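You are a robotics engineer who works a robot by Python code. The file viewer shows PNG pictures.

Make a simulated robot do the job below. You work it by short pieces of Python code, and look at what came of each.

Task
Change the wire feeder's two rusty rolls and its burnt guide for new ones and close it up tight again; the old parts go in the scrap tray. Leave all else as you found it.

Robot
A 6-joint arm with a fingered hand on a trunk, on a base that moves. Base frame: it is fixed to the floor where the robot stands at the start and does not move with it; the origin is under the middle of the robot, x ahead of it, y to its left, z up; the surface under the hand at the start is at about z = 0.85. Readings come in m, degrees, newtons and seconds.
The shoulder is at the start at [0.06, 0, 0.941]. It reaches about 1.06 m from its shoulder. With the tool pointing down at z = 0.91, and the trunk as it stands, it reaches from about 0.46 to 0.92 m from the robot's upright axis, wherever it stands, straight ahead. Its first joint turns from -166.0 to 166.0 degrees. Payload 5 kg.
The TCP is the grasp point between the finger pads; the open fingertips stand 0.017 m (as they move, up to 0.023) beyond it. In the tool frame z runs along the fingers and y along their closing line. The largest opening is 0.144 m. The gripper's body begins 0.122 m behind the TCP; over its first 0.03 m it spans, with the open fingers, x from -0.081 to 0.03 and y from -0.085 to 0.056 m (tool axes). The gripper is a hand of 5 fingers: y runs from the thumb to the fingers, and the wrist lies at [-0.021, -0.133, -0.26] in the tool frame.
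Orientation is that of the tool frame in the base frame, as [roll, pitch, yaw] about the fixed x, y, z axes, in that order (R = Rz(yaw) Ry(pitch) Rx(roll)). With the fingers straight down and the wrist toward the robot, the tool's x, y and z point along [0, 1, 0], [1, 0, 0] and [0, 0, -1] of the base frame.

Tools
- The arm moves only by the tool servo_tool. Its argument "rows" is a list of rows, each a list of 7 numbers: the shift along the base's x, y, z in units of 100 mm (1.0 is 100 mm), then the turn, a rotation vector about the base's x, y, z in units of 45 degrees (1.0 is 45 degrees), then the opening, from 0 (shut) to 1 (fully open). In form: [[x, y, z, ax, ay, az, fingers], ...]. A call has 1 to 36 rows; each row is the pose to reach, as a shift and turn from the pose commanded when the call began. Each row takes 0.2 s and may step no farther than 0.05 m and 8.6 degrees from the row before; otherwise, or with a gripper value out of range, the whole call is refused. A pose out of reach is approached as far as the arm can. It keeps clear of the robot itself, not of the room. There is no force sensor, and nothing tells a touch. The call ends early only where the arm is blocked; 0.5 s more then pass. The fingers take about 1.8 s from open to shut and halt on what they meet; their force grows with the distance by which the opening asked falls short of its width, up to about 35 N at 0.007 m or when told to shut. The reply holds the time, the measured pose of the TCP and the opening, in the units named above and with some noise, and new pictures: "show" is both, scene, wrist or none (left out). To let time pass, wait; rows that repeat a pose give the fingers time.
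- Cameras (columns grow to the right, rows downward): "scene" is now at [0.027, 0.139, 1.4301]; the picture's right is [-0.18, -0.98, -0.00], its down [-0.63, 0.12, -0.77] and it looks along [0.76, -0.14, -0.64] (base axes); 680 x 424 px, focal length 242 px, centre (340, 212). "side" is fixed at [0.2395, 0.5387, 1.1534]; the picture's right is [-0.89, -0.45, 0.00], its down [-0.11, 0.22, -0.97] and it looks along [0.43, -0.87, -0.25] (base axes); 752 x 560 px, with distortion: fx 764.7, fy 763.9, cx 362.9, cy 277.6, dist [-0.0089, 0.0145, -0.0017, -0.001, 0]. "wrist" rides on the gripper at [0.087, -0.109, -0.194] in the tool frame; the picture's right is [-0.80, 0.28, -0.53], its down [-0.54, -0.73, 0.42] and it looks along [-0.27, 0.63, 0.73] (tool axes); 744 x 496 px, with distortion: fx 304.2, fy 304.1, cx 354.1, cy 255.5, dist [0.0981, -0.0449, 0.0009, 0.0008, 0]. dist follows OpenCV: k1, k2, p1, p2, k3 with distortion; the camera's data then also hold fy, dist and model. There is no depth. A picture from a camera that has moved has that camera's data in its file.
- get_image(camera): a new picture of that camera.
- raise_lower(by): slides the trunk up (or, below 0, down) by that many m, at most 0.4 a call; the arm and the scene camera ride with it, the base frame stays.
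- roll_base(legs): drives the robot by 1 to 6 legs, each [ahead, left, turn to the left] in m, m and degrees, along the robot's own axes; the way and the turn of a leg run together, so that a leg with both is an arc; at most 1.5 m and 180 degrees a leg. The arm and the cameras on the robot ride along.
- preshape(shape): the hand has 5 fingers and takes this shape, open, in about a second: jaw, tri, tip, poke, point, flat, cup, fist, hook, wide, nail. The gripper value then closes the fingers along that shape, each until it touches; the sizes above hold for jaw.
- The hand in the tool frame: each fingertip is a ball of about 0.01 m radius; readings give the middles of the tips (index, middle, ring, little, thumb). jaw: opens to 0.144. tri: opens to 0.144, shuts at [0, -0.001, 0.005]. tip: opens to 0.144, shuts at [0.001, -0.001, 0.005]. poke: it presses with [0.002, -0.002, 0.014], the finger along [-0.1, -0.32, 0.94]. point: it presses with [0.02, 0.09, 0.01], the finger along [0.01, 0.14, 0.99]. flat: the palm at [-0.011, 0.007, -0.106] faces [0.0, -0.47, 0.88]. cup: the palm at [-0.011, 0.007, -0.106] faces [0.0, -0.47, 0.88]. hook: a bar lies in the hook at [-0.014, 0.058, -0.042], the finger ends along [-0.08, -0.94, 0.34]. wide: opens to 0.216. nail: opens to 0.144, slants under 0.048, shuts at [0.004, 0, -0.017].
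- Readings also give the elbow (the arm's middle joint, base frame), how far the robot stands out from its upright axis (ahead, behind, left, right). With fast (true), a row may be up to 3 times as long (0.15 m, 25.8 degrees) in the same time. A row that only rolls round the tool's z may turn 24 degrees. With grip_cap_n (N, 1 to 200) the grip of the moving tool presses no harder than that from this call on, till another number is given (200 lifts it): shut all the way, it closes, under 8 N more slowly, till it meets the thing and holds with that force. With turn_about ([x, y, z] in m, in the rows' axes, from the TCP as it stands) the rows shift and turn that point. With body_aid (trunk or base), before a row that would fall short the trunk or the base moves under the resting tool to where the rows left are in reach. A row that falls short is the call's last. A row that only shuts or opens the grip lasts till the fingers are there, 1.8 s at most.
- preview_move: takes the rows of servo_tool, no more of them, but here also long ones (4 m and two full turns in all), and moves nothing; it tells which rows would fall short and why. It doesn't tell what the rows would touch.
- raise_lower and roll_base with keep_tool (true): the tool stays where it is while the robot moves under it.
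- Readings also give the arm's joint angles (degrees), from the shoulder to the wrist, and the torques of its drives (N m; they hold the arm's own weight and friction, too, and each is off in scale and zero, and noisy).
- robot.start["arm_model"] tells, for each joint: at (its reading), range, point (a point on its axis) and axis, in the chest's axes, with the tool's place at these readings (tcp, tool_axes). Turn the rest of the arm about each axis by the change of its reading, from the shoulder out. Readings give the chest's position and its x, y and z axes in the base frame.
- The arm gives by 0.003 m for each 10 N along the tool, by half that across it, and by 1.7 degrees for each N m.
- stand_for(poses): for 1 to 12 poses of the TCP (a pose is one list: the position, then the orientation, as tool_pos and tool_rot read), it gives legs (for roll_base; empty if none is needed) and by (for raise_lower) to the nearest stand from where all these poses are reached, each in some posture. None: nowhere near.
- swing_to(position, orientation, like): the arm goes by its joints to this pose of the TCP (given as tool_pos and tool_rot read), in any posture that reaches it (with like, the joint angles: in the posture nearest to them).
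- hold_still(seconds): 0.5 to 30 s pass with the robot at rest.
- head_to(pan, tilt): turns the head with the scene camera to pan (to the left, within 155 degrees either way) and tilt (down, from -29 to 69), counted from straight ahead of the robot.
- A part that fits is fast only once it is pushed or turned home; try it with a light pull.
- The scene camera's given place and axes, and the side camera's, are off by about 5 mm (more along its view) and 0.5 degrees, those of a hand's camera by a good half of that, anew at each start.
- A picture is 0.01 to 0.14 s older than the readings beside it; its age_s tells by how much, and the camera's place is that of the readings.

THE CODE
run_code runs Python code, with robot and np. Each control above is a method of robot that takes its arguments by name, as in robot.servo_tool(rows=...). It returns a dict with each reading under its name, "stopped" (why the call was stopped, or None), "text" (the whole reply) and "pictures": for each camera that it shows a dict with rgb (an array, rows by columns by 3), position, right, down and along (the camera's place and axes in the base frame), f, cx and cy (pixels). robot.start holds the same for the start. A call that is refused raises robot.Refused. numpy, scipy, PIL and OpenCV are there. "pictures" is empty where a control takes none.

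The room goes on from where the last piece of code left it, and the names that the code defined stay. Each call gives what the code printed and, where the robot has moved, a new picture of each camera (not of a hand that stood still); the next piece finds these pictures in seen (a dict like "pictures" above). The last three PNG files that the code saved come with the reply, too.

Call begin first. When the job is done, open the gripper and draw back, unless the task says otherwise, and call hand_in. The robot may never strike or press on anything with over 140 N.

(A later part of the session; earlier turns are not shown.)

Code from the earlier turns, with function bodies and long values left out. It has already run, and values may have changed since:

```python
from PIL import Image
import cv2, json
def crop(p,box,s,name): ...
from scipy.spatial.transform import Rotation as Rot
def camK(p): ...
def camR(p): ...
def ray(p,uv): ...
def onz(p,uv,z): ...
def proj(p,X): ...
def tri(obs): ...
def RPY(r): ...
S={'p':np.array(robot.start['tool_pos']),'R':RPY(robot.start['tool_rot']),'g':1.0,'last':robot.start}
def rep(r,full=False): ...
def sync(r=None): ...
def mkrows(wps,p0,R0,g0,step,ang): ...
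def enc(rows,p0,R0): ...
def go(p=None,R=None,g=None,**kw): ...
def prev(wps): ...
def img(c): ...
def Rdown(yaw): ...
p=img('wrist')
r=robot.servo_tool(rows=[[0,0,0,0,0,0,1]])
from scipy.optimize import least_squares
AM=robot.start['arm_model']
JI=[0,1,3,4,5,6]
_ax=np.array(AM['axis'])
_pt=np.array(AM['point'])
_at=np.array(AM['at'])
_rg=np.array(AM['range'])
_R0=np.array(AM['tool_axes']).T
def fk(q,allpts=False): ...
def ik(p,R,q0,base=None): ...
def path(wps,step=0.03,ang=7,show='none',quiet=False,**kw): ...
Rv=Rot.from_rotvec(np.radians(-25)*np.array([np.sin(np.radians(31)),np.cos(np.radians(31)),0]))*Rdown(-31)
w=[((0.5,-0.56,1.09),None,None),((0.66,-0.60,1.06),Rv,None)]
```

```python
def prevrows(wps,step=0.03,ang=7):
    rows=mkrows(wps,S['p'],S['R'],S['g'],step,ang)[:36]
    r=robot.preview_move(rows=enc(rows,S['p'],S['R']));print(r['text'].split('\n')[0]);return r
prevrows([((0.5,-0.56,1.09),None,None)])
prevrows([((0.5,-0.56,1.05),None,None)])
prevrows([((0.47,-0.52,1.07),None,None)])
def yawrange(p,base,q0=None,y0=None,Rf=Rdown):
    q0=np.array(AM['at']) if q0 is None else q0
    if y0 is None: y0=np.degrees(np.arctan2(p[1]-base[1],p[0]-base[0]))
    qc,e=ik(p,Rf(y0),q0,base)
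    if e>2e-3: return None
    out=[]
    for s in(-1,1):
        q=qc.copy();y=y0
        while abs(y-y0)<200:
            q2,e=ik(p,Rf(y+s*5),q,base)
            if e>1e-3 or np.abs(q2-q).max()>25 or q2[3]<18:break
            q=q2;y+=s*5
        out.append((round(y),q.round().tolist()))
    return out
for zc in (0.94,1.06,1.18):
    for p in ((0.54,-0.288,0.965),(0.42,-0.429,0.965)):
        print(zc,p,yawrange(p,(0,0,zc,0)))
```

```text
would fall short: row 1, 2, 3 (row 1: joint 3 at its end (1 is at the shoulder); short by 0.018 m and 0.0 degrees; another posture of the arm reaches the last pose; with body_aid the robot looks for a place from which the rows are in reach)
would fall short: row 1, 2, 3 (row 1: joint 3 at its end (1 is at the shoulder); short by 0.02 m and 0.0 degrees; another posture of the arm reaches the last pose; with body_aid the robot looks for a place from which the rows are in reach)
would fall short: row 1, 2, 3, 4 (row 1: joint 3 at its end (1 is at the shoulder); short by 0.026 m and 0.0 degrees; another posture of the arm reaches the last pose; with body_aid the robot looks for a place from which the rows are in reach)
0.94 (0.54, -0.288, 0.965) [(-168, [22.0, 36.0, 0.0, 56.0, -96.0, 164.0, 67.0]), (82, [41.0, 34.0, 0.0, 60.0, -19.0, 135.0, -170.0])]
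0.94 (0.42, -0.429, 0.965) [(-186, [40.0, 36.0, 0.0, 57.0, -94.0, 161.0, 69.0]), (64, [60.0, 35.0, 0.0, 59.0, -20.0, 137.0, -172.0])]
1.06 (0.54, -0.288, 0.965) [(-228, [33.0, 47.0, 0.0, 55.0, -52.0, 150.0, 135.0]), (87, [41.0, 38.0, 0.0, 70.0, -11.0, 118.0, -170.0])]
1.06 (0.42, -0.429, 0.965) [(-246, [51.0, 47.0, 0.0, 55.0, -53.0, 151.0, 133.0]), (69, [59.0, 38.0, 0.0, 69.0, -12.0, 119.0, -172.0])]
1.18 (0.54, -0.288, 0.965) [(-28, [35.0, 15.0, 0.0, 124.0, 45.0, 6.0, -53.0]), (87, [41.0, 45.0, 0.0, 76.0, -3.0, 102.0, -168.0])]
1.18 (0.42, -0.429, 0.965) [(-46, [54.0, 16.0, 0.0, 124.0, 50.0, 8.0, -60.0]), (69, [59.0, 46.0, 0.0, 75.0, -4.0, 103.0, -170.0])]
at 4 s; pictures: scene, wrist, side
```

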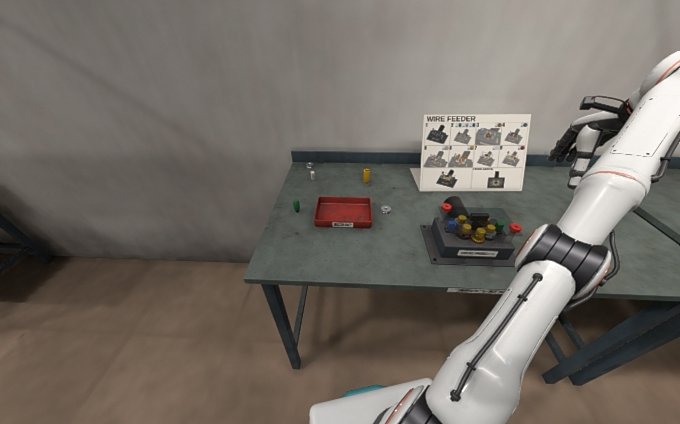

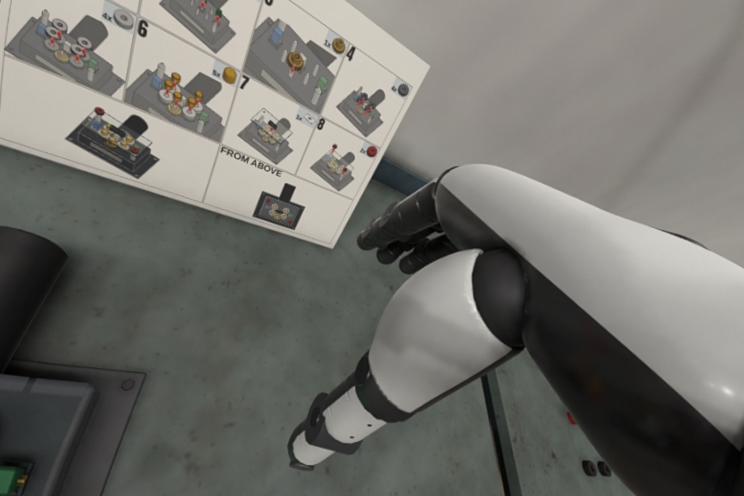

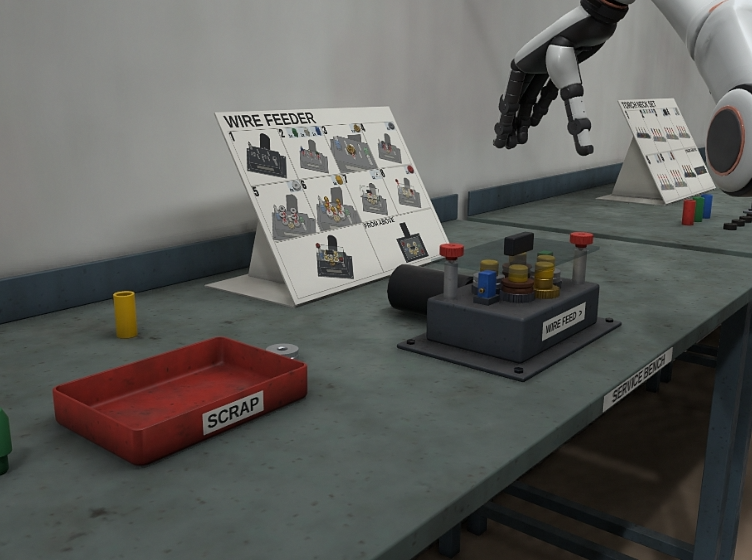

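```python
r=robot.raise_lower(by=0.1);sync(r);rep(r,True)
tp=(0.52,-0.52,1.16)
q,e=ik(tp,Rv,[55,20,0,60,0,80,-50]);print(q,e)
def swing(p,R,like):
    r=robot.swing_to(position=list(map(float,p)),orientation=list(map(float,R.as_euler('xyz',degrees=True))),like=list(map(float,like)))
    sync(r);rep(r);return r
swing(tp,Rv,q)
q,e=ik((0.62,-0.57,1.08),Rv,S['last']['joint angles']);print(q,e)
```

```text
t=5.9 pos=[0.5227, -0.6193, 1.1711] rot=[180.0, -0.1, 59.0] w=0.1437 stop=None J=[59.4, 57.5, 0.0, 3.5, -15.6, 103.2, -56.8]
 tips=[[0.008, 0.0809, 0.0056], [-0.0157, 0.0817, 0.0055], [-0.0396, 0.0836, 0.0], [-0.0608, 0.0804, -0.0265], [0.0003, -0.0829, 0.0028]]
 tq=[-1.29, -39.34, 0.07, -13.27, 1.12, -1.0, 0.15] base=[0.0004, 0.0007, -0.1] chest=[0.0003, -0.002, 1.0417]
[ 58.8855   6.4356   0.      95.9752  45.8246  35.2978 -73.8341] 1.664371324945197e-13
t=10.1 pos=[0.5207, -0.5199, 1.1598] rot=[154.9, -0.1, 58.9] w=0.1437 stop=None J=[59.1, 6.3, 0.0, 95.8, 45.9, 35.5, -74.0]
[ 53.1457  24.707    0.      82.885   52.225   26.5825 -74.4456] 2.4253990232818133e-15
at 10 s; pictures: scene, wrist, side
```

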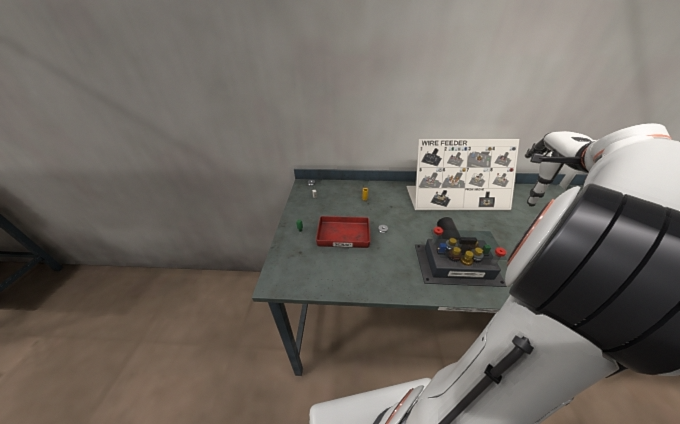

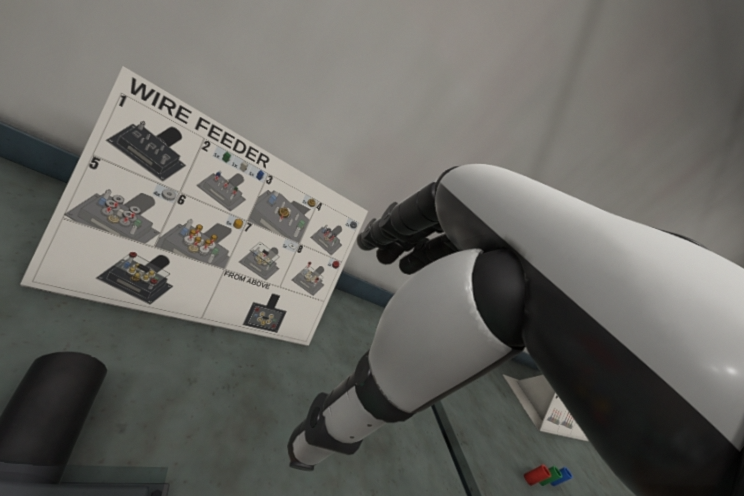

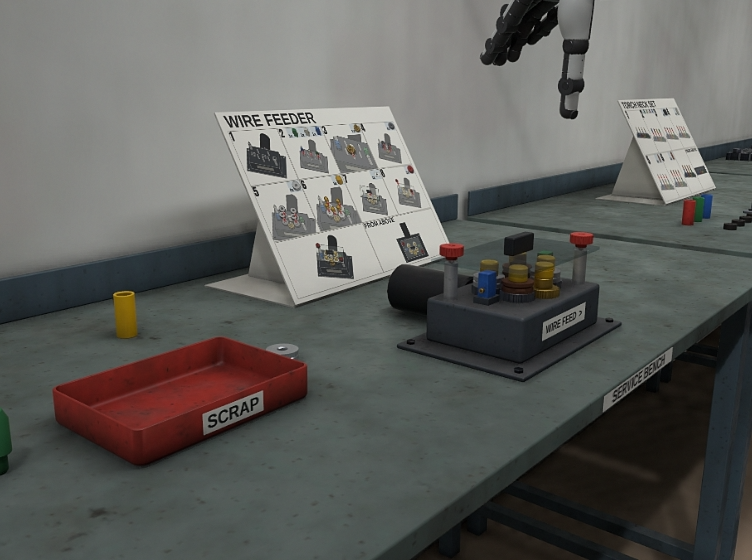

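```python
print(ik((0.70,-0.58,1.07),Rv,S['last']['joint angles']))
go((0.70,-0.58,1.07),Rv)
def avgimg(c,n=3):
    L=[img(c) for i in range(n)]
    p=dict(L[-1]);p['rgb']=np.mean([l['rgb'] for l in L],0).round().astype(np.uint8)
    for k in('position','right','down','along'):p[k]=np.mean([l[k] for l in L],0)
    return p
p=avgimg('wrist');Pc2=p
def rectify(p,O,U,V,W,H):
    a,b=np.meshgrid(np.linspace(0,1,W),np.linspace(0,1,H))
    X=np.array(O)+a.reshape(-1,1)*np.array(U)+b.reshape(-1,1)*np.array(V)
    K,d=camK(p);Xc=(X-p['position'])@camR(p);x=Xc[:,0]/Xc[:,2];y=Xc[:,1]/Xc[:,2];r2=x*x+y*y
    k=1+d[0]*r2+d[1]*r2**2
    u=K[0,0]*(x*k+2*d[2]*x*y+d[3]*(r2+2*x*x))+K[0,2];v=K[1,1]*(y*k+d[2]*(r2+2*y*y)+2*d[3]*x*y)+K[1,2]
    return cv2.remap(p['rgb'],u.reshape(H,W).astype('f4'),v.reshape(H,W).astype('f4'),cv2.INTER_CUBIC)
TL=np.array([0.9332,-0.3693,1.1143]);TR=np.array([0.8496,-0.7826,1.1146]);BL=np.array([0.7907,-0.3468,0.8484])
Image.fromarray(rectify(p,TL,TR-TL,BL-TL,1680,1200)).save('a.png')
```

```text
(array([ 47.9751,  35.3798,   0.    ,  68.0882,  38.5366,  24.9618, -57.2993]), np.float64(4.227967759080545e-15))
t=12.0 pos=[0.6993, -0.5793, 1.0705] rot=[155.3, 0.0, 59.2] w=0.1437 stop=None J=[48.1, 34.9, 0.0, 68.3, 37.8, 25.4, -56.8]
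at 12 s; pictures: scene, wrist, side, a.png
```

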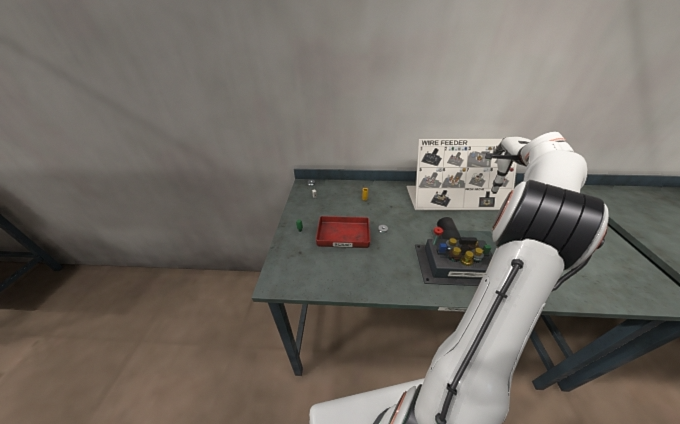

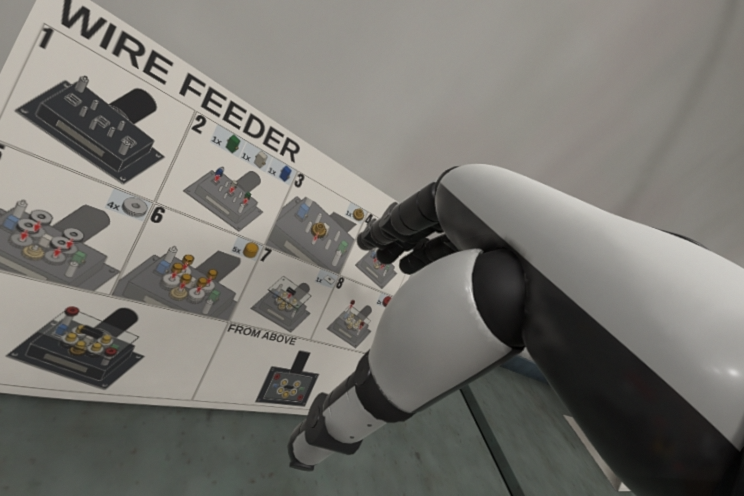

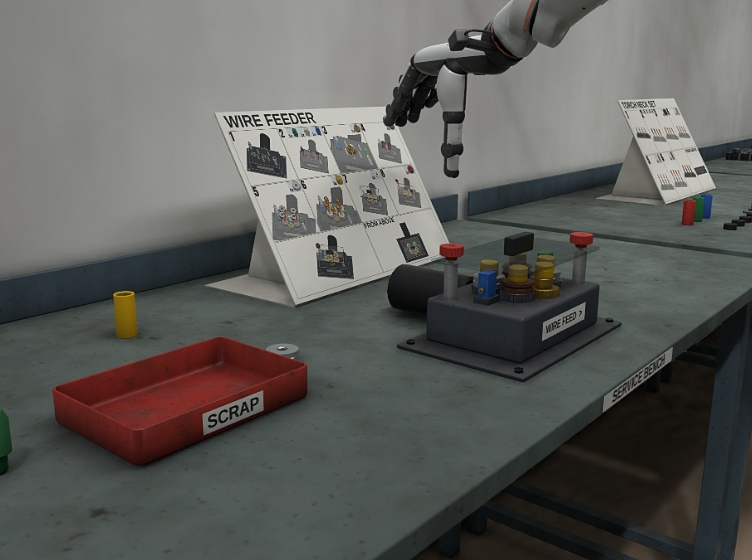

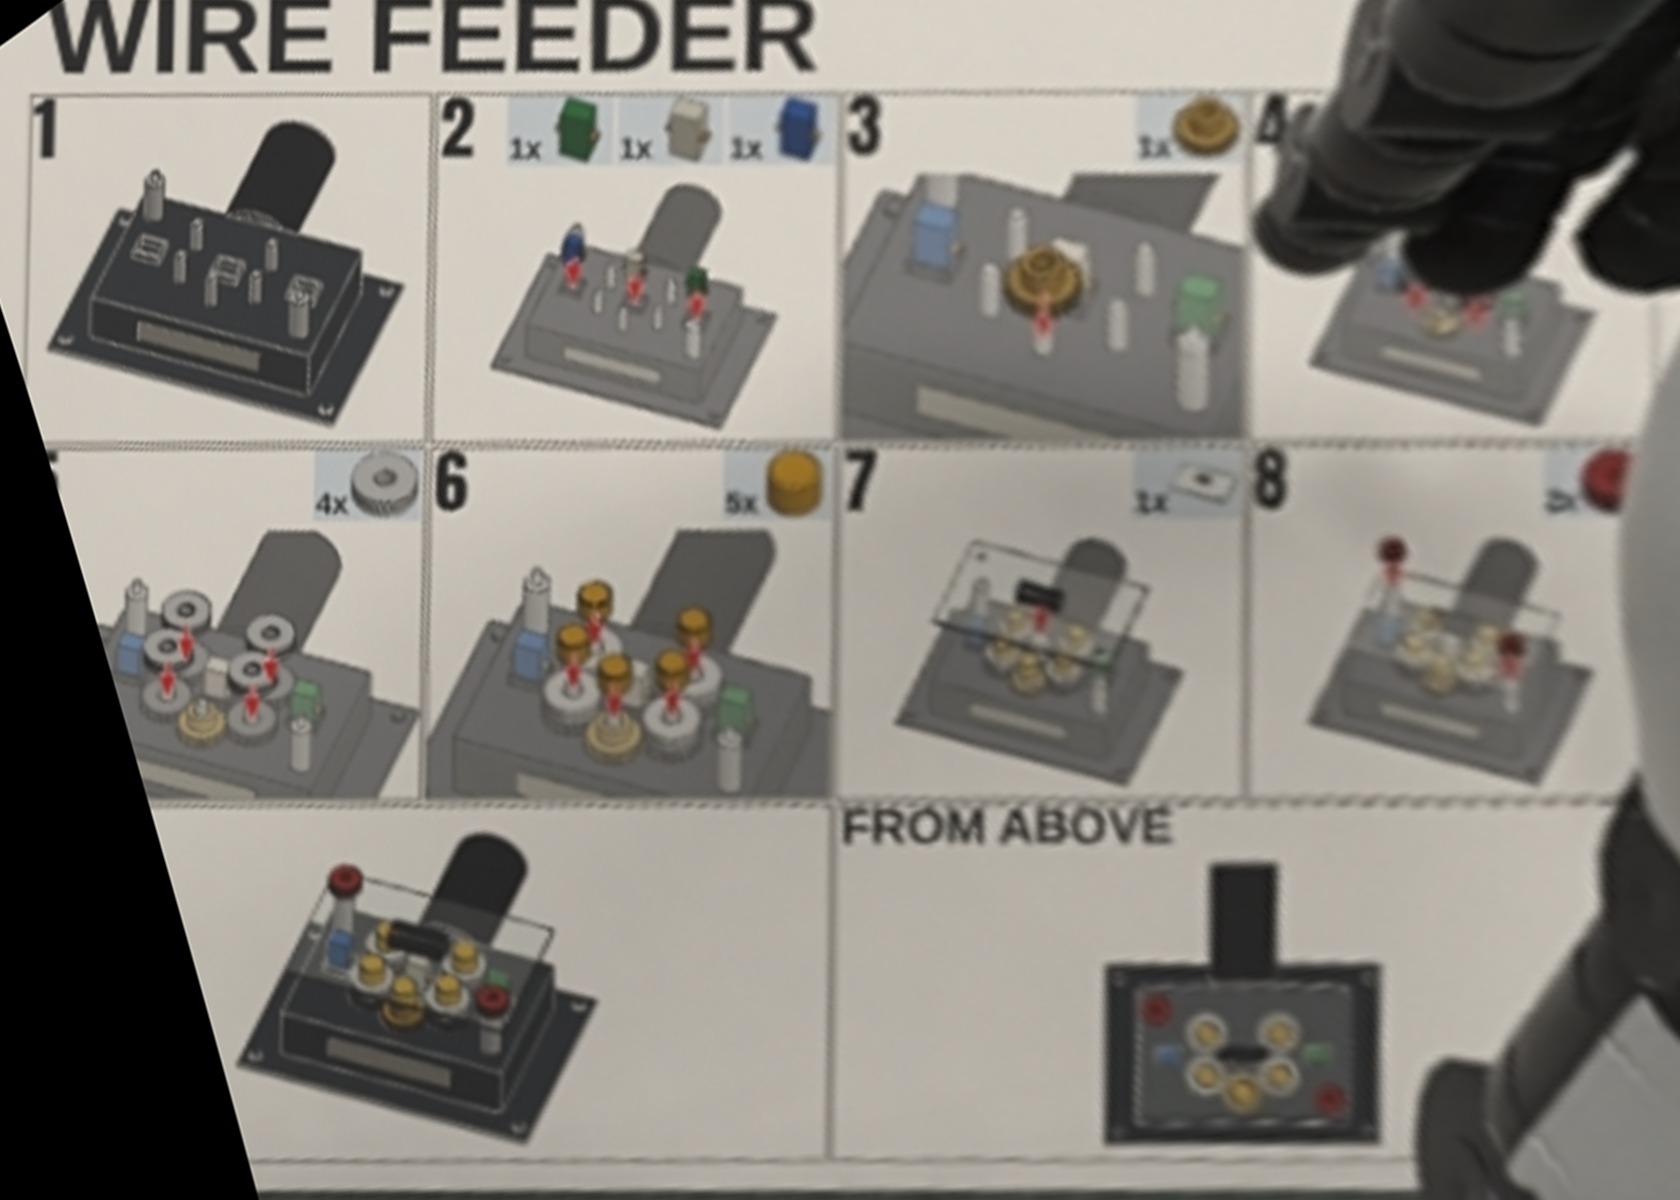

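```python
path([((0.55,-0.48,1.12),Rv,None),((0.48,-0.33,1.08),Rdown(-11),None)])
TIPS={}
for sh in('tri','nail','tip'):
    r=robot.preshape(shape=sh);S['g']=1
    print(sh,1,r['grip_width'],r['fingertips'])
    for g in(0.5,0.35,0.25,0.15,0.0):
        r=go(g=g,quiet=True);TIPS[sh,g]=r
        print(sh,g,r['grip_width'],r['fingertips'])
        if g==0.25:
            TIPS[sh,'side']=img('side');TIPS[sh,'wrist']=img('wrist')
go(g=0.25)
ims=[np.hstack([np.array(crop(TIPS[sh,'side'],(430,0,680,200),2,'t.png')),np.array(crop(TIPS[sh,'wrist'],(250,180,500,380),2,'t.png'))]) for sh in('tri','nail','tip')]
import os;os.remove('t.png')
Image.fromarray(np.vstack(ims)).save('a.png')
```

```text
t=15.6 pos=[0.4786, -0.3297, 1.0797] rot=[-179.8, 0.1, 79.0] w=0.1437 stop=None J=[48.7, -2.6, 0.0, 105.6, 12.9, 58.3, -66.6]
tri 1 0.142 [[0.0128, 0.0809, 0.0049], [-0.0132, 0.0816, 0.0057], [-0.0364, -0.0108, -0.0727], [-0.0521, -0.012, -0.0801], [0.0003, -0.0829, 0.0028]]
tri 0.5 0.0719 [[0.0113, 0.0449, 0.006], [-0.0123, 0.0464, 0.0059], [-0.0355, -0.0097, -0.0778], [-0.0512, -0.0121, -0.088], [0.0011, -0.0471, 0.0038]]
tri 0.35 0.0477 [[0.0125, 0.0346, 0.0044], [-0.0127, 0.035, 0.0066], [-0.0352, -0.0094, -0.0778], [-0.0514, -0.0121, -0.0869], [-0.0005, -0.0348, 0.0037]]
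tri 0.25 0.0366 [[0.0127, 0.0273, 0.0043], [-0.012, 0.0267, 0.0053], [-0.0352, -0.0094, -0.0778], [-0.051, -0.0111, -0.0882], [-0.0005, -0.0296, 0.0037]]
tri 0.15 0.019 [[0.0122, 0.0209, 0.006], [-0.0114, 0.0201, 0.0055], [-0.0353, -0.0107, -0.0785], [-0.0526, -0.0114, -0.088], [0.0, -0.021, 0.0044]]
tri 0.0 0.0 [[0.012, 0.0062, 0.0056], [-0.0119, 0.0052, 0.0049], [-0.0364, -0.0092, -0.0804], [-0.0514, -0.0109, -0.0895], [-0.0006, -0.0059, 0.0025]]
nail 1 0.1341 [[0.0028, 0.0753, 0.0064], [-0.0132, -0.0073, -0.0652], [-0.0347, -0.0102, -0.0801], [-0.051, -0.0111, -0.0908], [-0.0004, -0.0791, 0.0034]]
nail 0.5 0.0719 [[0.0004, 0.0449, 0.0048], [-0.0121, -0.0055, -0.0677], [-0.0356, -0.0103, -0.0789], [-0.0531, -0.0122, -0.0879], [0.0, -0.0461, 0.0043]]
nail 0.35 0.0504 [[0.0018, 0.0353, -0.0142], [-0.0121, -0.0055, -0.0677], [-0.0352, -0.0101, -0.0774], [-0.0511, -0.0123, -0.0885], [0.0018, -0.0371, -0.0149]]
nail 0.25 0.0365 [[0.0032, 0.0265, -0.0171], [-0.0121, -0.0047, -0.0694], [-0.0349, -0.0094, -0.0801], [-0.0515, -0.0123, -0.0883], [0.0033, -0.0276, -0.0186]]
nail 0.15 0.0208 [[0.0043, 0.0211, -0.0163], [-0.0124, -0.0051, -0.0678], [-0.0345, -0.0102, -0.0787], [-0.0514, -0.0117, -0.088], [0.0033, -0.0225, -0.0188]]
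nail 0.0 0.0 [[0.0057, 0.0064, -0.0158], [-0.0123, -0.0061, -0.0702], [-0.0347, -0.0099, -0.081], [-0.0511, -0.0105, -0.0899], [0.0034, -0.0091, -0.0194]]
tip 1 0.1334 [[0.0002, 0.0795, 0.0048], [-0.0128, -0.0048, -0.0687], [-0.0347, -0.0099, -0.081], [-0.0506, -0.0116, -0.0889], [0.0001, -0.0778, 0.0043]]
tip 0.5 0.0695 [[-0.0005, 0.0455, 0.0061], [-0.0124, -0.0046, -0.0671], [-0.0357, -0.0102, -0.0792], [-0.0514, -0.0123, -0.0882], [-0.0001, -0.047, 0.0047]]
tip 0.35 0.0507 [[0.0008, 0.0345, 0.0051], [-0.0127, -0.005, -0.0678], [-0.035, -0.01, -0.0781], [-0.0522, -0.0119, -0.0879], [-0.0002, -0.0364, 0.0039]]
tip 0.25 0.0335 [[0.0012, 0.0257, 0.0067], [-0.0119, -0.0063, -0.0671], [-0.0349, -0.0106, -0.0785], [-0.0522, -0.0119, -0.0879], [0.0006, -0.0271, 0.0036]]
tip 0.15 0.0197 [[0.0019, 0.0092, 0.0027], [-0.0119, -0.006, -0.0708], [-0.0353, -0.0101, -0.0817], [-0.0526, -0.0123, -0.091], [0.0011, -0.0121, 0.0009]]
tip 0.0 0.0002 [[0.0032, 0.0072, 0.0057], [-0.0117, -0.0057, -0.0695], [-0.0345, -0.0106, -0.0808], [-0.0509, -0.0116, -0.0893], [0.0014, -0.009, 0.0046]]
t=40.2 pos=[0.4784, -0.3298, 1.0797] rot=[-179.8, 0.1, 79.0] w=0.0357 stop=None J=[48.7, -2.6, 0.0, 105.7, 13.0, 58.3, -66.7]
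at 40 s; pictures: scene, wrist, side, a.png
```

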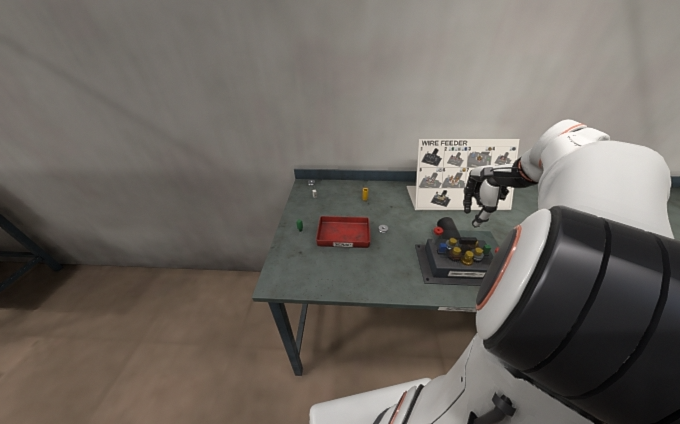

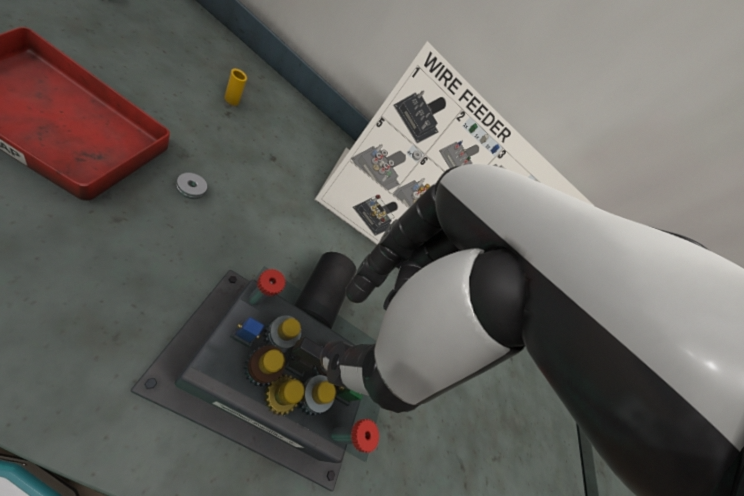

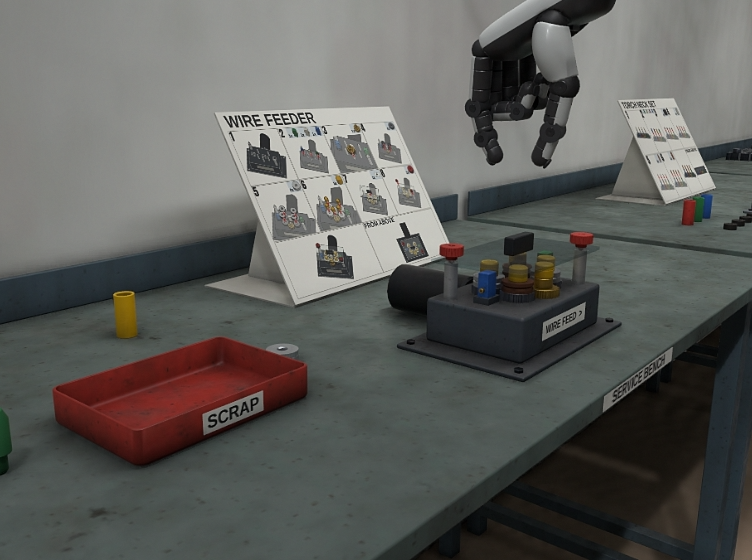

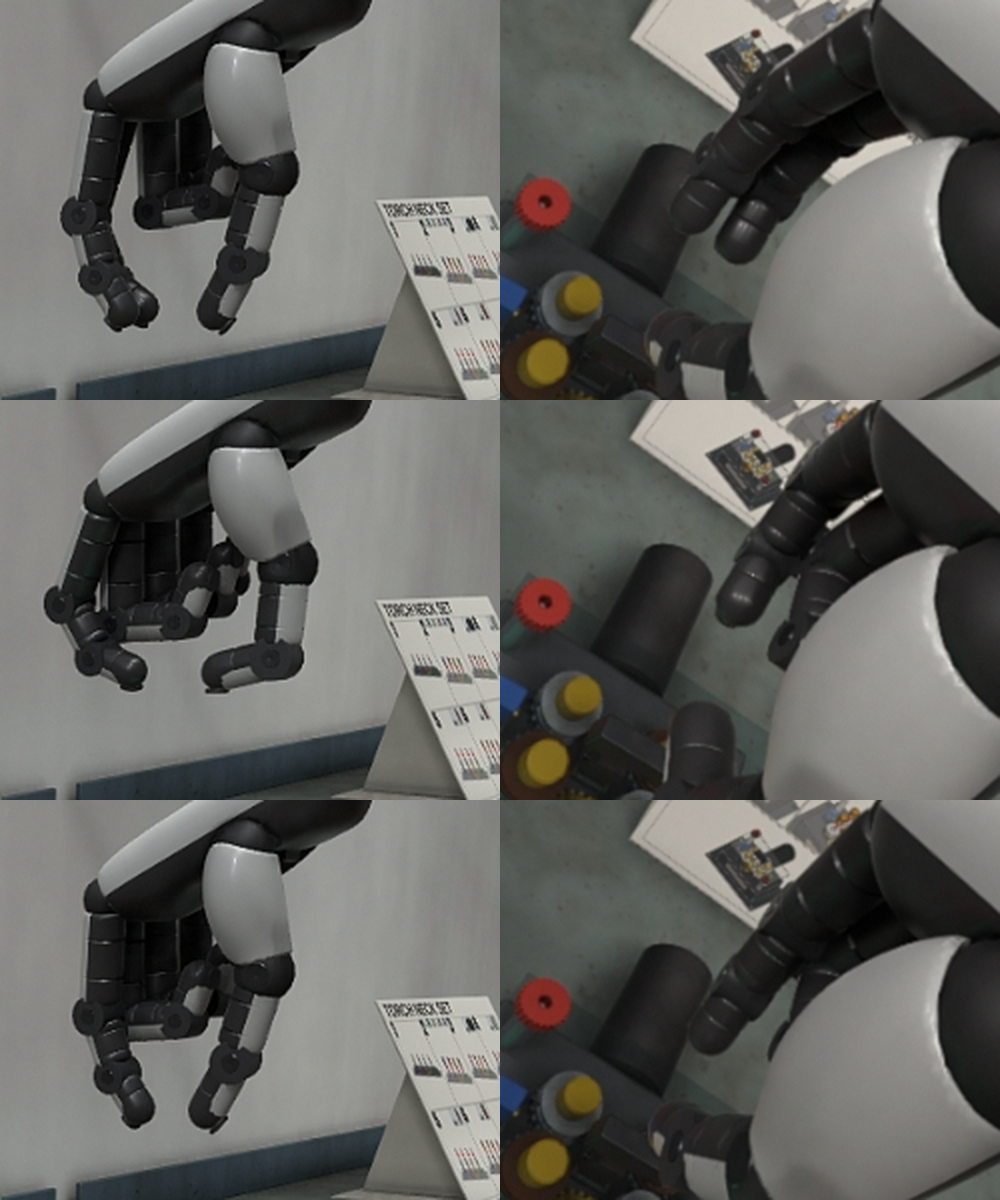

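```python
def tpose(r): return np.array(r['tool_pos']),RPY(r['tool_rot'])
def snap(c='wrist',n=2):
    L=[];T=[]
    for i in range(n):
        r=robot.servo_tool(rows=[[0,0,0,0,0,0,float(S['g'])]],show=c) if False else robot.hold_still(seconds=0.5)
        L.append(img(c));T.append(r)
    p=dict(L[-1]);p['rgb']=np.mean([l['rgb'] for l in L],0).round().astype(np.uint8)
    for k in('position','right','down','along'):p[k]=np.mean([l[k] for l in L],0)
    p['tp']=np.mean([t['tool_pos'] for t in T],0);p['tR']=Rot.from_euler('xyz',[t['tool_rot'] for t in T],degrees=True).mean()
    p['tips']=np.array(T[-1]['fingertips']);p['cam']=c;S['last']=T[-1]
    return p
C=np.array([0.48,-0.358,0.93])
V=[]
def viewpose(yaw,off=(0.05,0.0),z=1.035,tilt=(0,0)):
    R=Rdown(yaw)*Rot.from_euler('xy',tilt,degrees=True)
    o=Rdown(yaw).apply([off[0],off[1],0])
    return np.array([C[0]-o[0],C[1]-o[1],z]),R
q=S['last']['joint angles']
VP=[viewpose(-11,(0.09,0.02)),viewpose(30,(0.09,0.02)),viewpose(65,(0.09,0.02)),viewpose(-11,(0.11,-0.06),1.03),viewpose(-55,(0.09,0.02)),viewpose(-100,(0.09,0.02)),viewpose(-140,(0.09,0.02))]
for p_,R_ in VP:
    q,e=ik(p_,R_,q);print(p_,q.round(),round(e,4))
```

```text
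[ 0.4432 -0.4425  1.035 ] [ 60.  10.   0.  98.  19.  61. -83.] 0.0
[ 0.5077 -0.4459  1.035 ] [  57.   32.    0.   67.    8.   97. -123.] 0.0
[ 0.5531 -0.4142  1.035 ] [  50.   52.    0.   34.  -18.  138. -161.] 0.0
[ 0.5179 -0.4774  1.03  ] [ 55.  67.   0.   2. -16. 120. -81.] 0.1024
[ 0.3948 -0.3932  1.035 ] [ 51.  60.   0.   2. -57. 140. -53.] 0.2261
[ 0.3948 -0.3227  1.035 ] [ 29.  -9.   0. 118. -60.  74.  67.] 0.0
[ 0.4375 -0.2762  1.035 ] [ 20.   9.   0.  99. -68. 113.  87.] 0.0
at 40 s; pictures: none, as the robot has not moved
```

```python
def check(wps,q=None,verbose=True,base=None,p0=None,R0=None):
    rows=mkrows(wps,S['p'] if p0 is None else p0,S['R'] if R0 is None else R0,S['g'],0.03,7)
    q=np.array(S['last']['joint angles'] if q is None else q);Q=[q];em=0;jump=0
    for p_,R_,g in rows:
        q2,e=ik(p_,R_,q,base);em=max(em,e);jump=max(jump,np.abs(q2-q).max());q=q2;Q.append(q)
    Q=np.array(Q)
    ok=em<1e-3 and Q[:,3].min()>17 and jump<35
    if verbose or not ok: print('ok' if ok else 'NOT OK','err %.4f jump %.0f'%(em,jump),'min',Q.min(0).round(),'max',Q.max(0).round())
    return ok
def safe(wps,**kw):
    if not check(wps,verbose=False): raise RuntimeError('path check')
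    return path(wps,**kw)
VP=[viewpose(-11,(0.09,0.02)),viewpose(25,(0.09,0.02)),viewpose(55,(0.09,0.02)),viewpose(-11,(0.11,-0.06),1.03),viewpose(-55,(0.09,0.02)),viewpose(-100,(0.09,0.02)),viewpose(-140,(0.09,0.02))]
check([(a,b,None) for a,b in VP])
go(g=0.5)
for a,b in VP:
    safe([(a,b,None)]);V.append(snap())
def mosaic(ims,ncol,name):
    ims=[np.array(i) for i in ims];h=max(i.shape[0] for i in ims);w=max(i.shape[1] for i in ims)
    M=np.zeros((h*int(np.ceil(len(ims)/ncol)),w*ncol,3),np.uint8)
    for k,i in enumerate(ims):M[h*(k//ncol):h*(k//ncol)+i.shape[0],w*(k%ncol):w*(k%ncol)+i.shape[1]]=i
    Image.fromarray(M).save(name)
def cutat(p,X,half,s,gain=1.0):
    u,v=proj(p,X)[0];u=int(round(u));v=int(round(v))
    im=Image.fromarray(np.clip(p['rgb']*gain,0,255).astype(np.uint8)).crop((u-half,v-half,u+half,v+half)).resize((int(2*half*s),)*2,Image.BICUBIC);return im
mosaic([cutat(v,C,130,2,1.4) for v in V],4,'a.png')
```

```text
ok err 0.0000 jump 16 min [  20.  -12.    0.   45.  -68.   39. -148.] max [ 60.  46.   0. 121.  19. 124.  87.]
t=41.2 pos=[0.4784, -0.3298, 1.0797] rot=[-179.8, 0.1, 79.0] w=0.0701 stop=None J=[48.7, -2.6, 0.0, 105.7, 13.0, 58.3, -66.7]
t=42.8 pos=[0.4427, -0.4443, 1.0357] rot=[-179.9, 0.0, 79.0] w=0.0707 stop=None J=[60.5, 10.1, 0.0, 97.4, 18.8, 61.1, -83.0]
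t=45.9 pos=[0.498, -0.4483, 1.0349] rot=[-179.8, 0.1, 115.0] w=0.0707 stop=None J=[57.9, 28.9, 0.0, 71.3, 9.9, 92.4, -118.1]
t=48.4 pos=[0.5417, -0.4258, 1.0353] rot=[-179.7, 0.2, 145.1] w=0.0707 stop=None J=[52.2, 45.3, 0.0, 45.1, -8.0, 124.2, -147.9]
t=51.7 pos=[0.5178, -0.4769, 1.0297] rot=[179.9, 0.0, 79.1] w=0.0707 stop=None J=[55.8, 21.1, 0.0, 83.6, 16.4, 60.8, -76.3]
t=55.1 pos=[0.3938, -0.3923, 1.0359] rot=[-179.8, 0.3, 35.0] w=0.0708 stop=None J=[50.8, -9.3, 0.0, 118.8, -14.9, 39.2, -3.0]
t=58.1 pos=[0.3942, -0.3228, 1.0364] rot=[180.0, 0.2, -9.7] w=0.0708 stop=None J=[29.2, -8.9, 0.0, 118.3, -60.3, 74.3, 65.9]
t=60.9 pos=[0.4374, -0.2744, 1.0341] rot=[179.9, 0.1, -49.8] w=0.0708 stop=None J=[20.4, 8.8, 0.0, 99.0, -68.4, 112.4, 87.0]
at 62 s; pictures: scene, wrist, side
```

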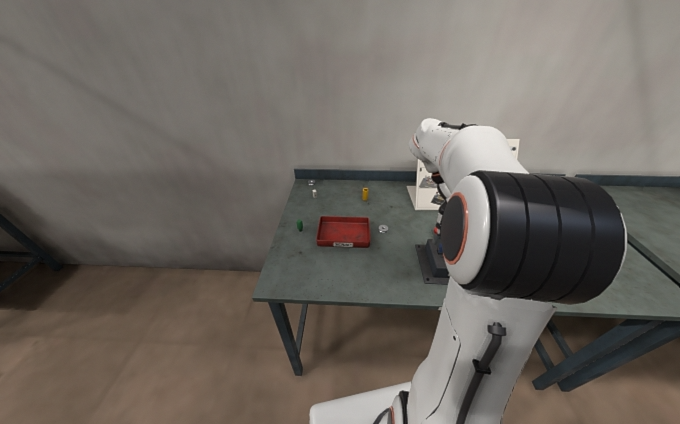

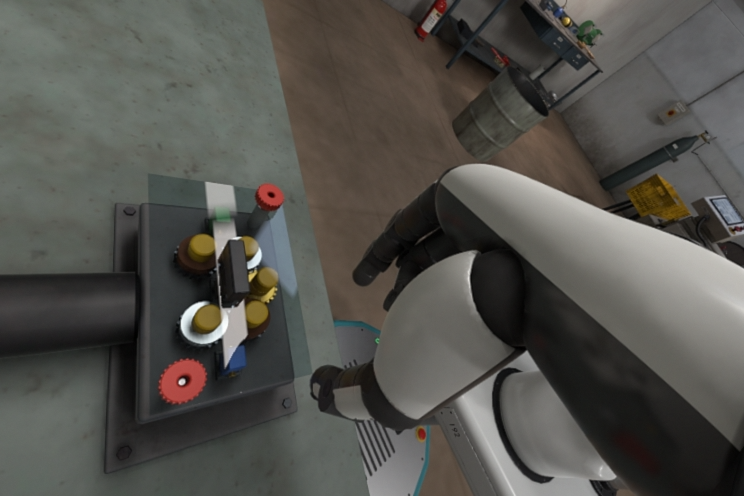

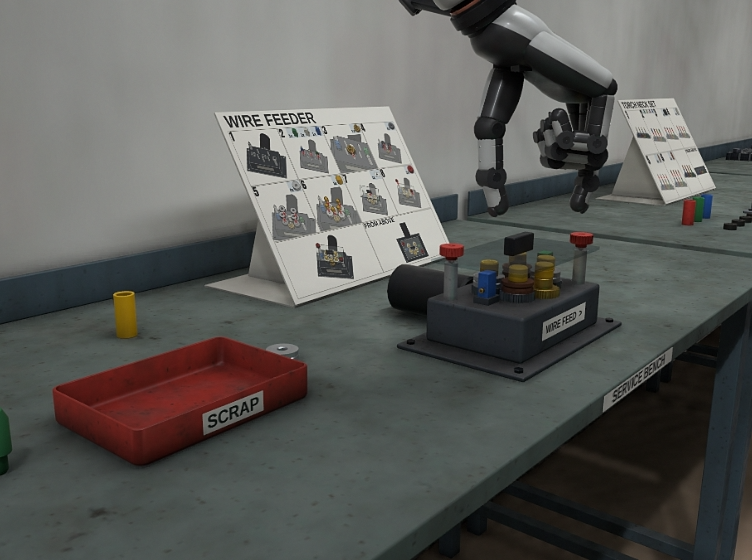

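View /workdir/runs/start0/a.png

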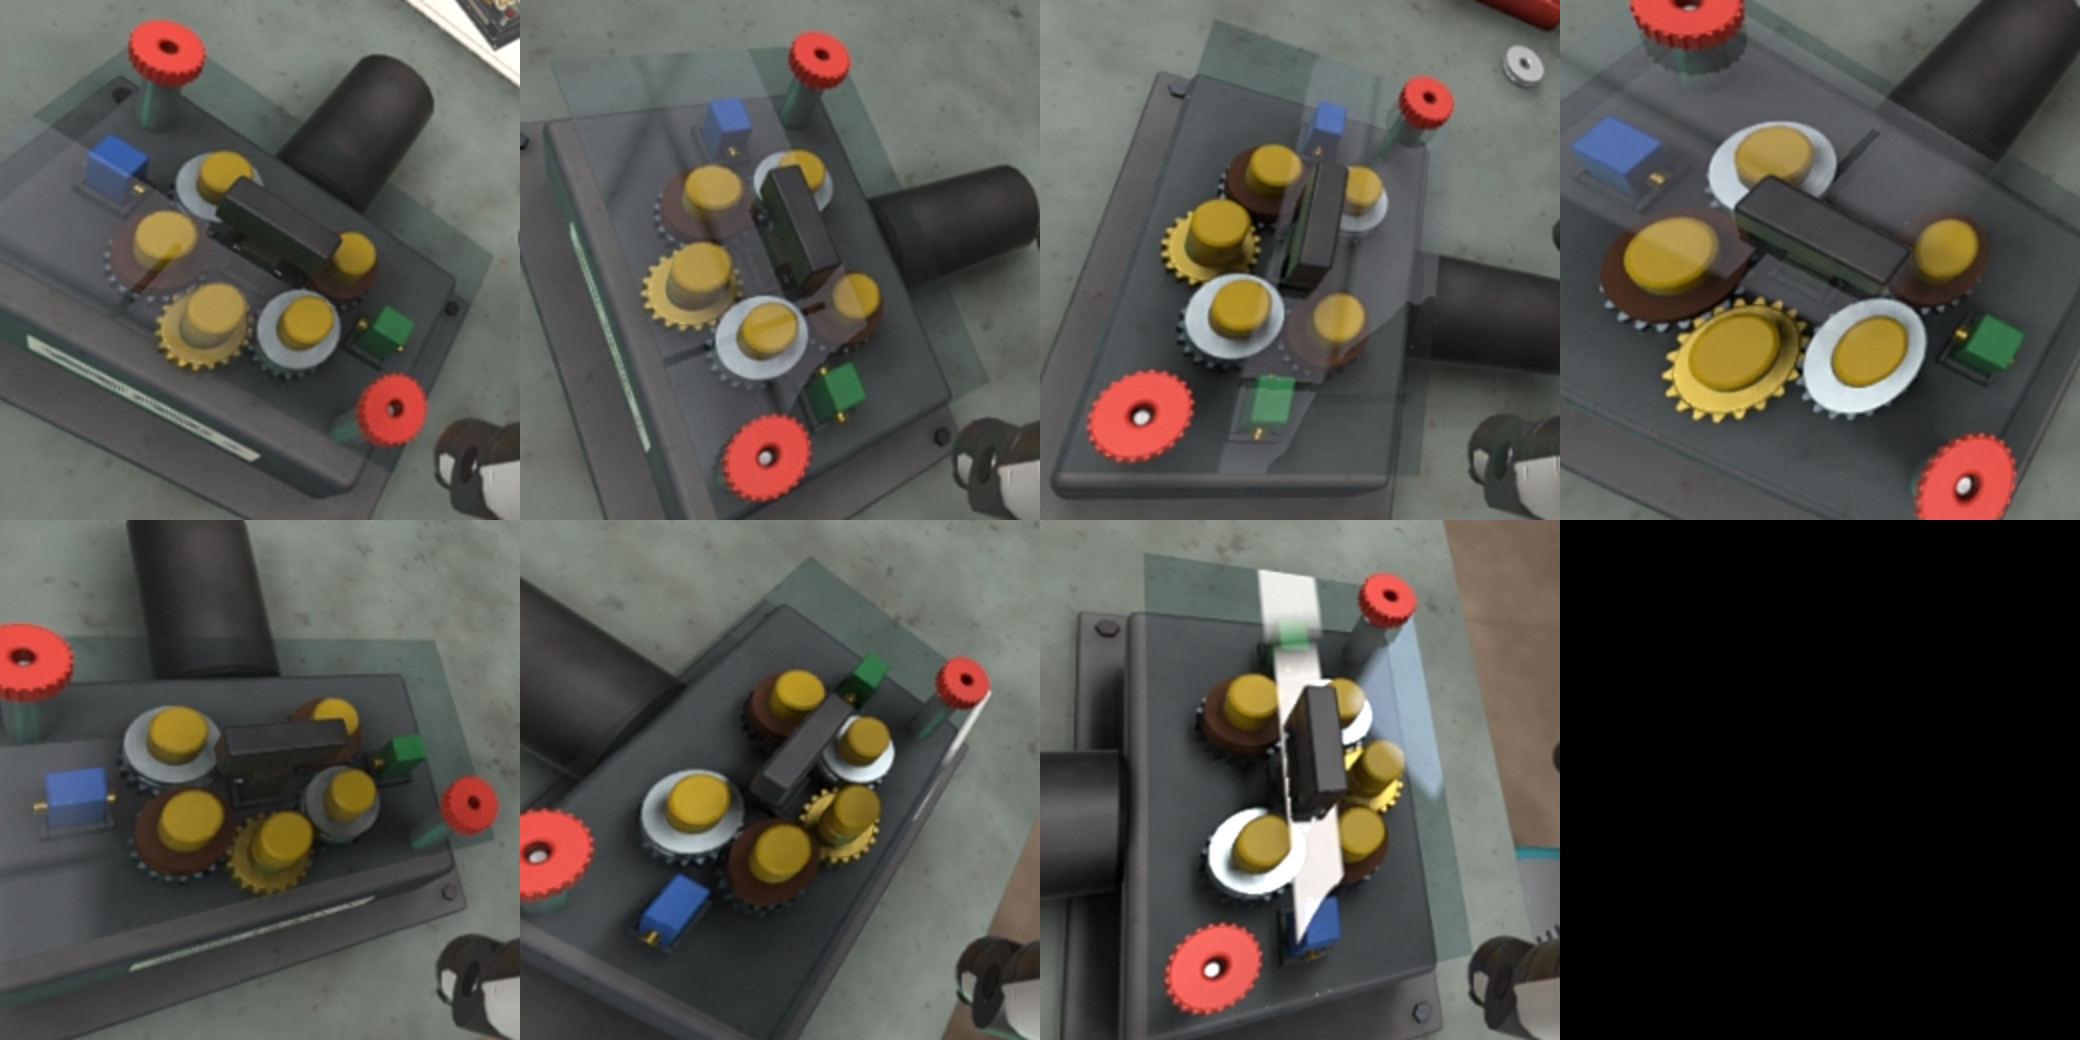

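```python
SIDE0=snap('side',3)
def projf(p,X):
    K,d=camK(p);Xc=(np.atleast_2d(X)-p['position'])@camR(p);z=np.maximum(Xc[:,2],1e-3);x=Xc[:,0]/z;y=Xc[:,1]/z;r2=x*x+y*y
    k=1+d[0]*r2+d[1]*r2**2
    u=K[0,0]*(x*k+2*d[2]*x*y+d[3]*(r2+2*x*x))+K[0,2];v=K[1,1]*(y*k+d[2]*(r2+2*y*y)+2*d[3]*x*y)+K[1,2]
    bad=(r2>2.2)|(Xc[:,2]<1e-3);u=np.where(bad,-1e3,u)
    return np.c_[u,v]
X0,X1,Y0,Y1=0.3,1.1,-0.85,0.3
def topdown(p,z=0.85,res=0.001,box=None):
    x0,x1,y0,y1=box or (X0,X1,Y0,Y1)
    ys=np.arange(y1,y0,-res);xs=np.arange(x1,x0,-res);Y,X=np.meshgrid(ys,xs)
    uv=projf(p,np.c_[X.ravel(),Y.ravel(),np.full(X.size,z)]).astype('f4')
    return cv2.remap(p['rgb'],uv[:,0].reshape(X.shape),uv[:,1].reshape(X.shape),cv2.INTER_CUBIC)
TD=[topdown(v) for v in V+[SIDE0]]
mosaic([cv2.resize(t,None,fx=.4,fy=.4,interpolation=cv2.INTER_AREA) for t in TD],4,'a.png')
for v in V:
    print(v['tR'].inv().apply(v['position']-v['tp']), (v['tR'].inv()*Rot.from_matrix(camR(v))).as_rotvec(degrees=True))
```

```text
[ 0.087  -0.1081 -0.1933] [-34.9746  45.6706 142.3841]
[ 0.0863 -0.1074 -0.1937] [-35.113   45.7784 142.2908]
[ 0.0875 -0.1084 -0.1952] [-34.6875  45.7912 142.2885]
[ 0.085  -0.11   -0.1952] [-34.9561  45.9774 142.2762]
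[ 0.086  -0.1071 -0.1942] [-35.1851  45.9698 142.3246]
[ 0.0852 -0.109  -0.1944] [-35.0542  45.8094 142.2233]
[ 0.0894 -0.1089 -0.1949] [-35.1284  45.8446 142.078 ]
at 63 s; pictures: scene, wrist, side, a.png
```

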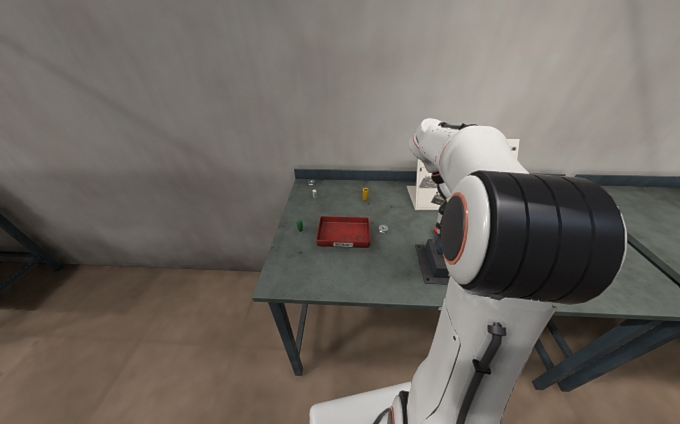

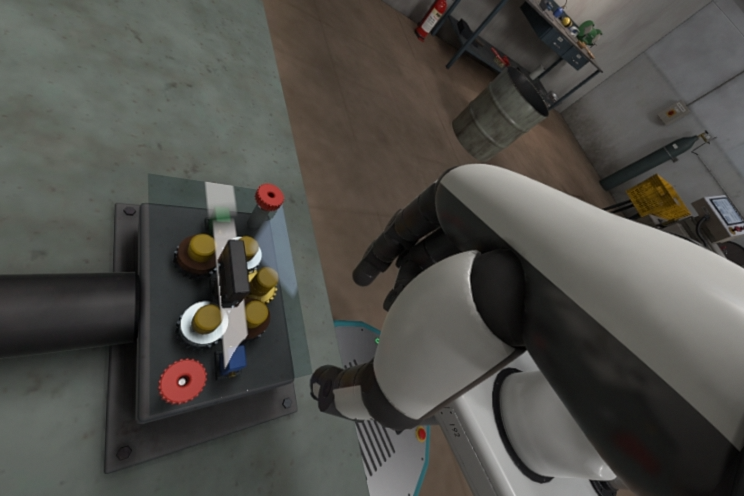

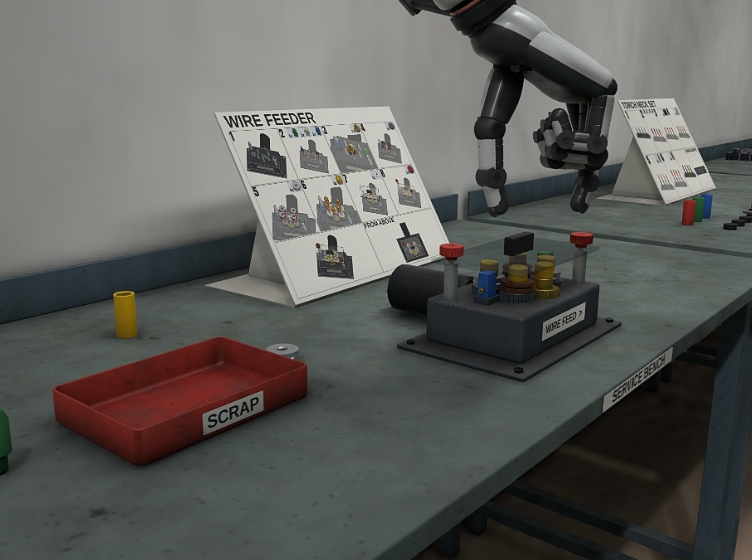

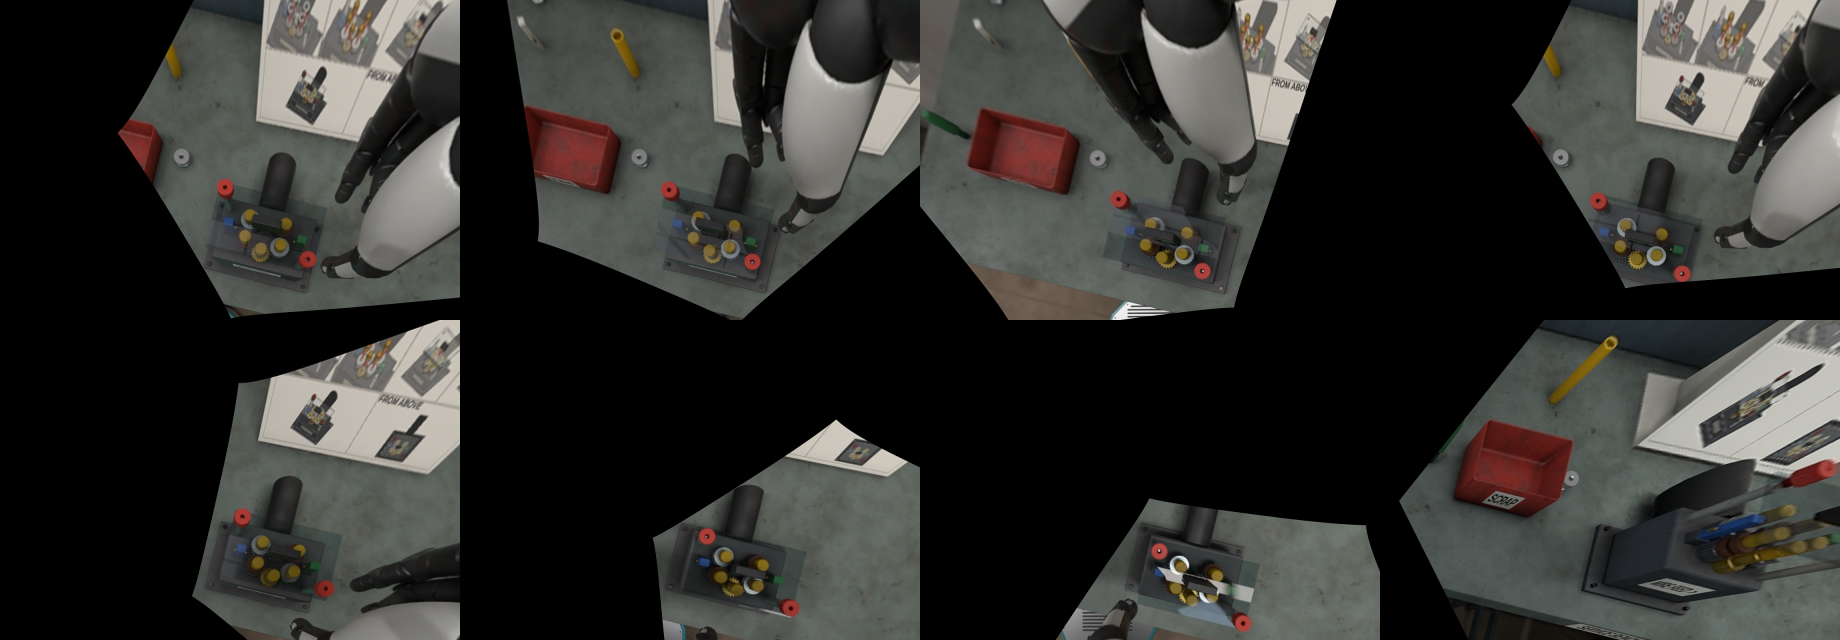

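```python
for i in range(5):
    r=robot.servo_tool(rows=[[0,0,0,0,0,0,0.5]],show='wrist');p=r['pictures']['wrist'];tp,tR=tpose(r)
    print(r['tool_pos'],r['tool_rot'],p['position'],p['along'],tR.inv().apply(p['position']-tp),r['joint angles'])
for i in range(3):
    p=img('wrist');print(p['position'],p['along'],p['age_s'])
for i in range(2):
    p=img('side');print(p['position'],p['along'],p['age_s'])
print(S['p'])
```

```text
[0.4367, -0.2767, 1.0364] [180.0, 0.0, -49.8] [ 0.5758 -0.2715  1.2298] [-0.6509 -0.1997 -0.7324] [ 0.0858 -0.1096 -0.1934] [20.6, 8.8, 0.0, 98.9, -68.5, 112.5, 86.8]
[0.4367, -0.2768, 1.0365] [180.0, 0.0, -49.8] [ 0.5757 -0.2715  1.2298] [-0.6509 -0.1998 -0.7324] [ 0.0857 -0.1096 -0.1933] [20.6, 8.8, 0.0, 98.9, -68.5, 112.5, 86.8]
[0.4367, -0.2768, 1.0365] [180.0, 0.0, -49.8] [ 0.5757 -0.2715  1.2298] [-0.6509 -0.1999 -0.7323] [ 0.0857 -0.1096 -0.1933] [20.6, 8.8, 0.0, 98.9, -68.5, 112.5, 86.8]
[0.4367, -0.2768, 1.0364] [180.0, 0.0, -49.8] [ 0.5757 -0.2715  1.2297] [-0.651  -0.1999 -0.7323] [ 0.0857 -0.1096 -0.1933] [20.6, 8.8, 0.0, 98.9, -68.5, 112.5, 86.8]
[0.4367, -0.2768, 1.0364] [180.0, 0.0, -49.8] [ 0.5757 -0.2715  1.2297] [-0.651  -0.1999 -0.7323] [ 0.0857 -0.1096 -0.1933] [20.6, 8.8, 0.0, 98.9, -68.5, 112.5, 86.8]
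[ 0.5757 -0.2715  1.2297] [-0.651  -0.1999 -0.7323] 0.096
[ 0.5757 -0.2715  1.2297] [-0.651  -0.1999 -0.7323] 0.096
[ 0.5757 -0.2715  1.2297] [-0.651  -0.1999 -0.7323] 0.096
[0.2395 0.5387 1.1534] [ 0.4334 -0.8664 -0.2481] 0.107
[0.2395 0.5387 1.1534] [ 0.4334 -0.8664 -0.2481] 0.107
[ 0.4375 -0.2762  1.035 ]
at 66 s; pictures: scene, wrist, side
```

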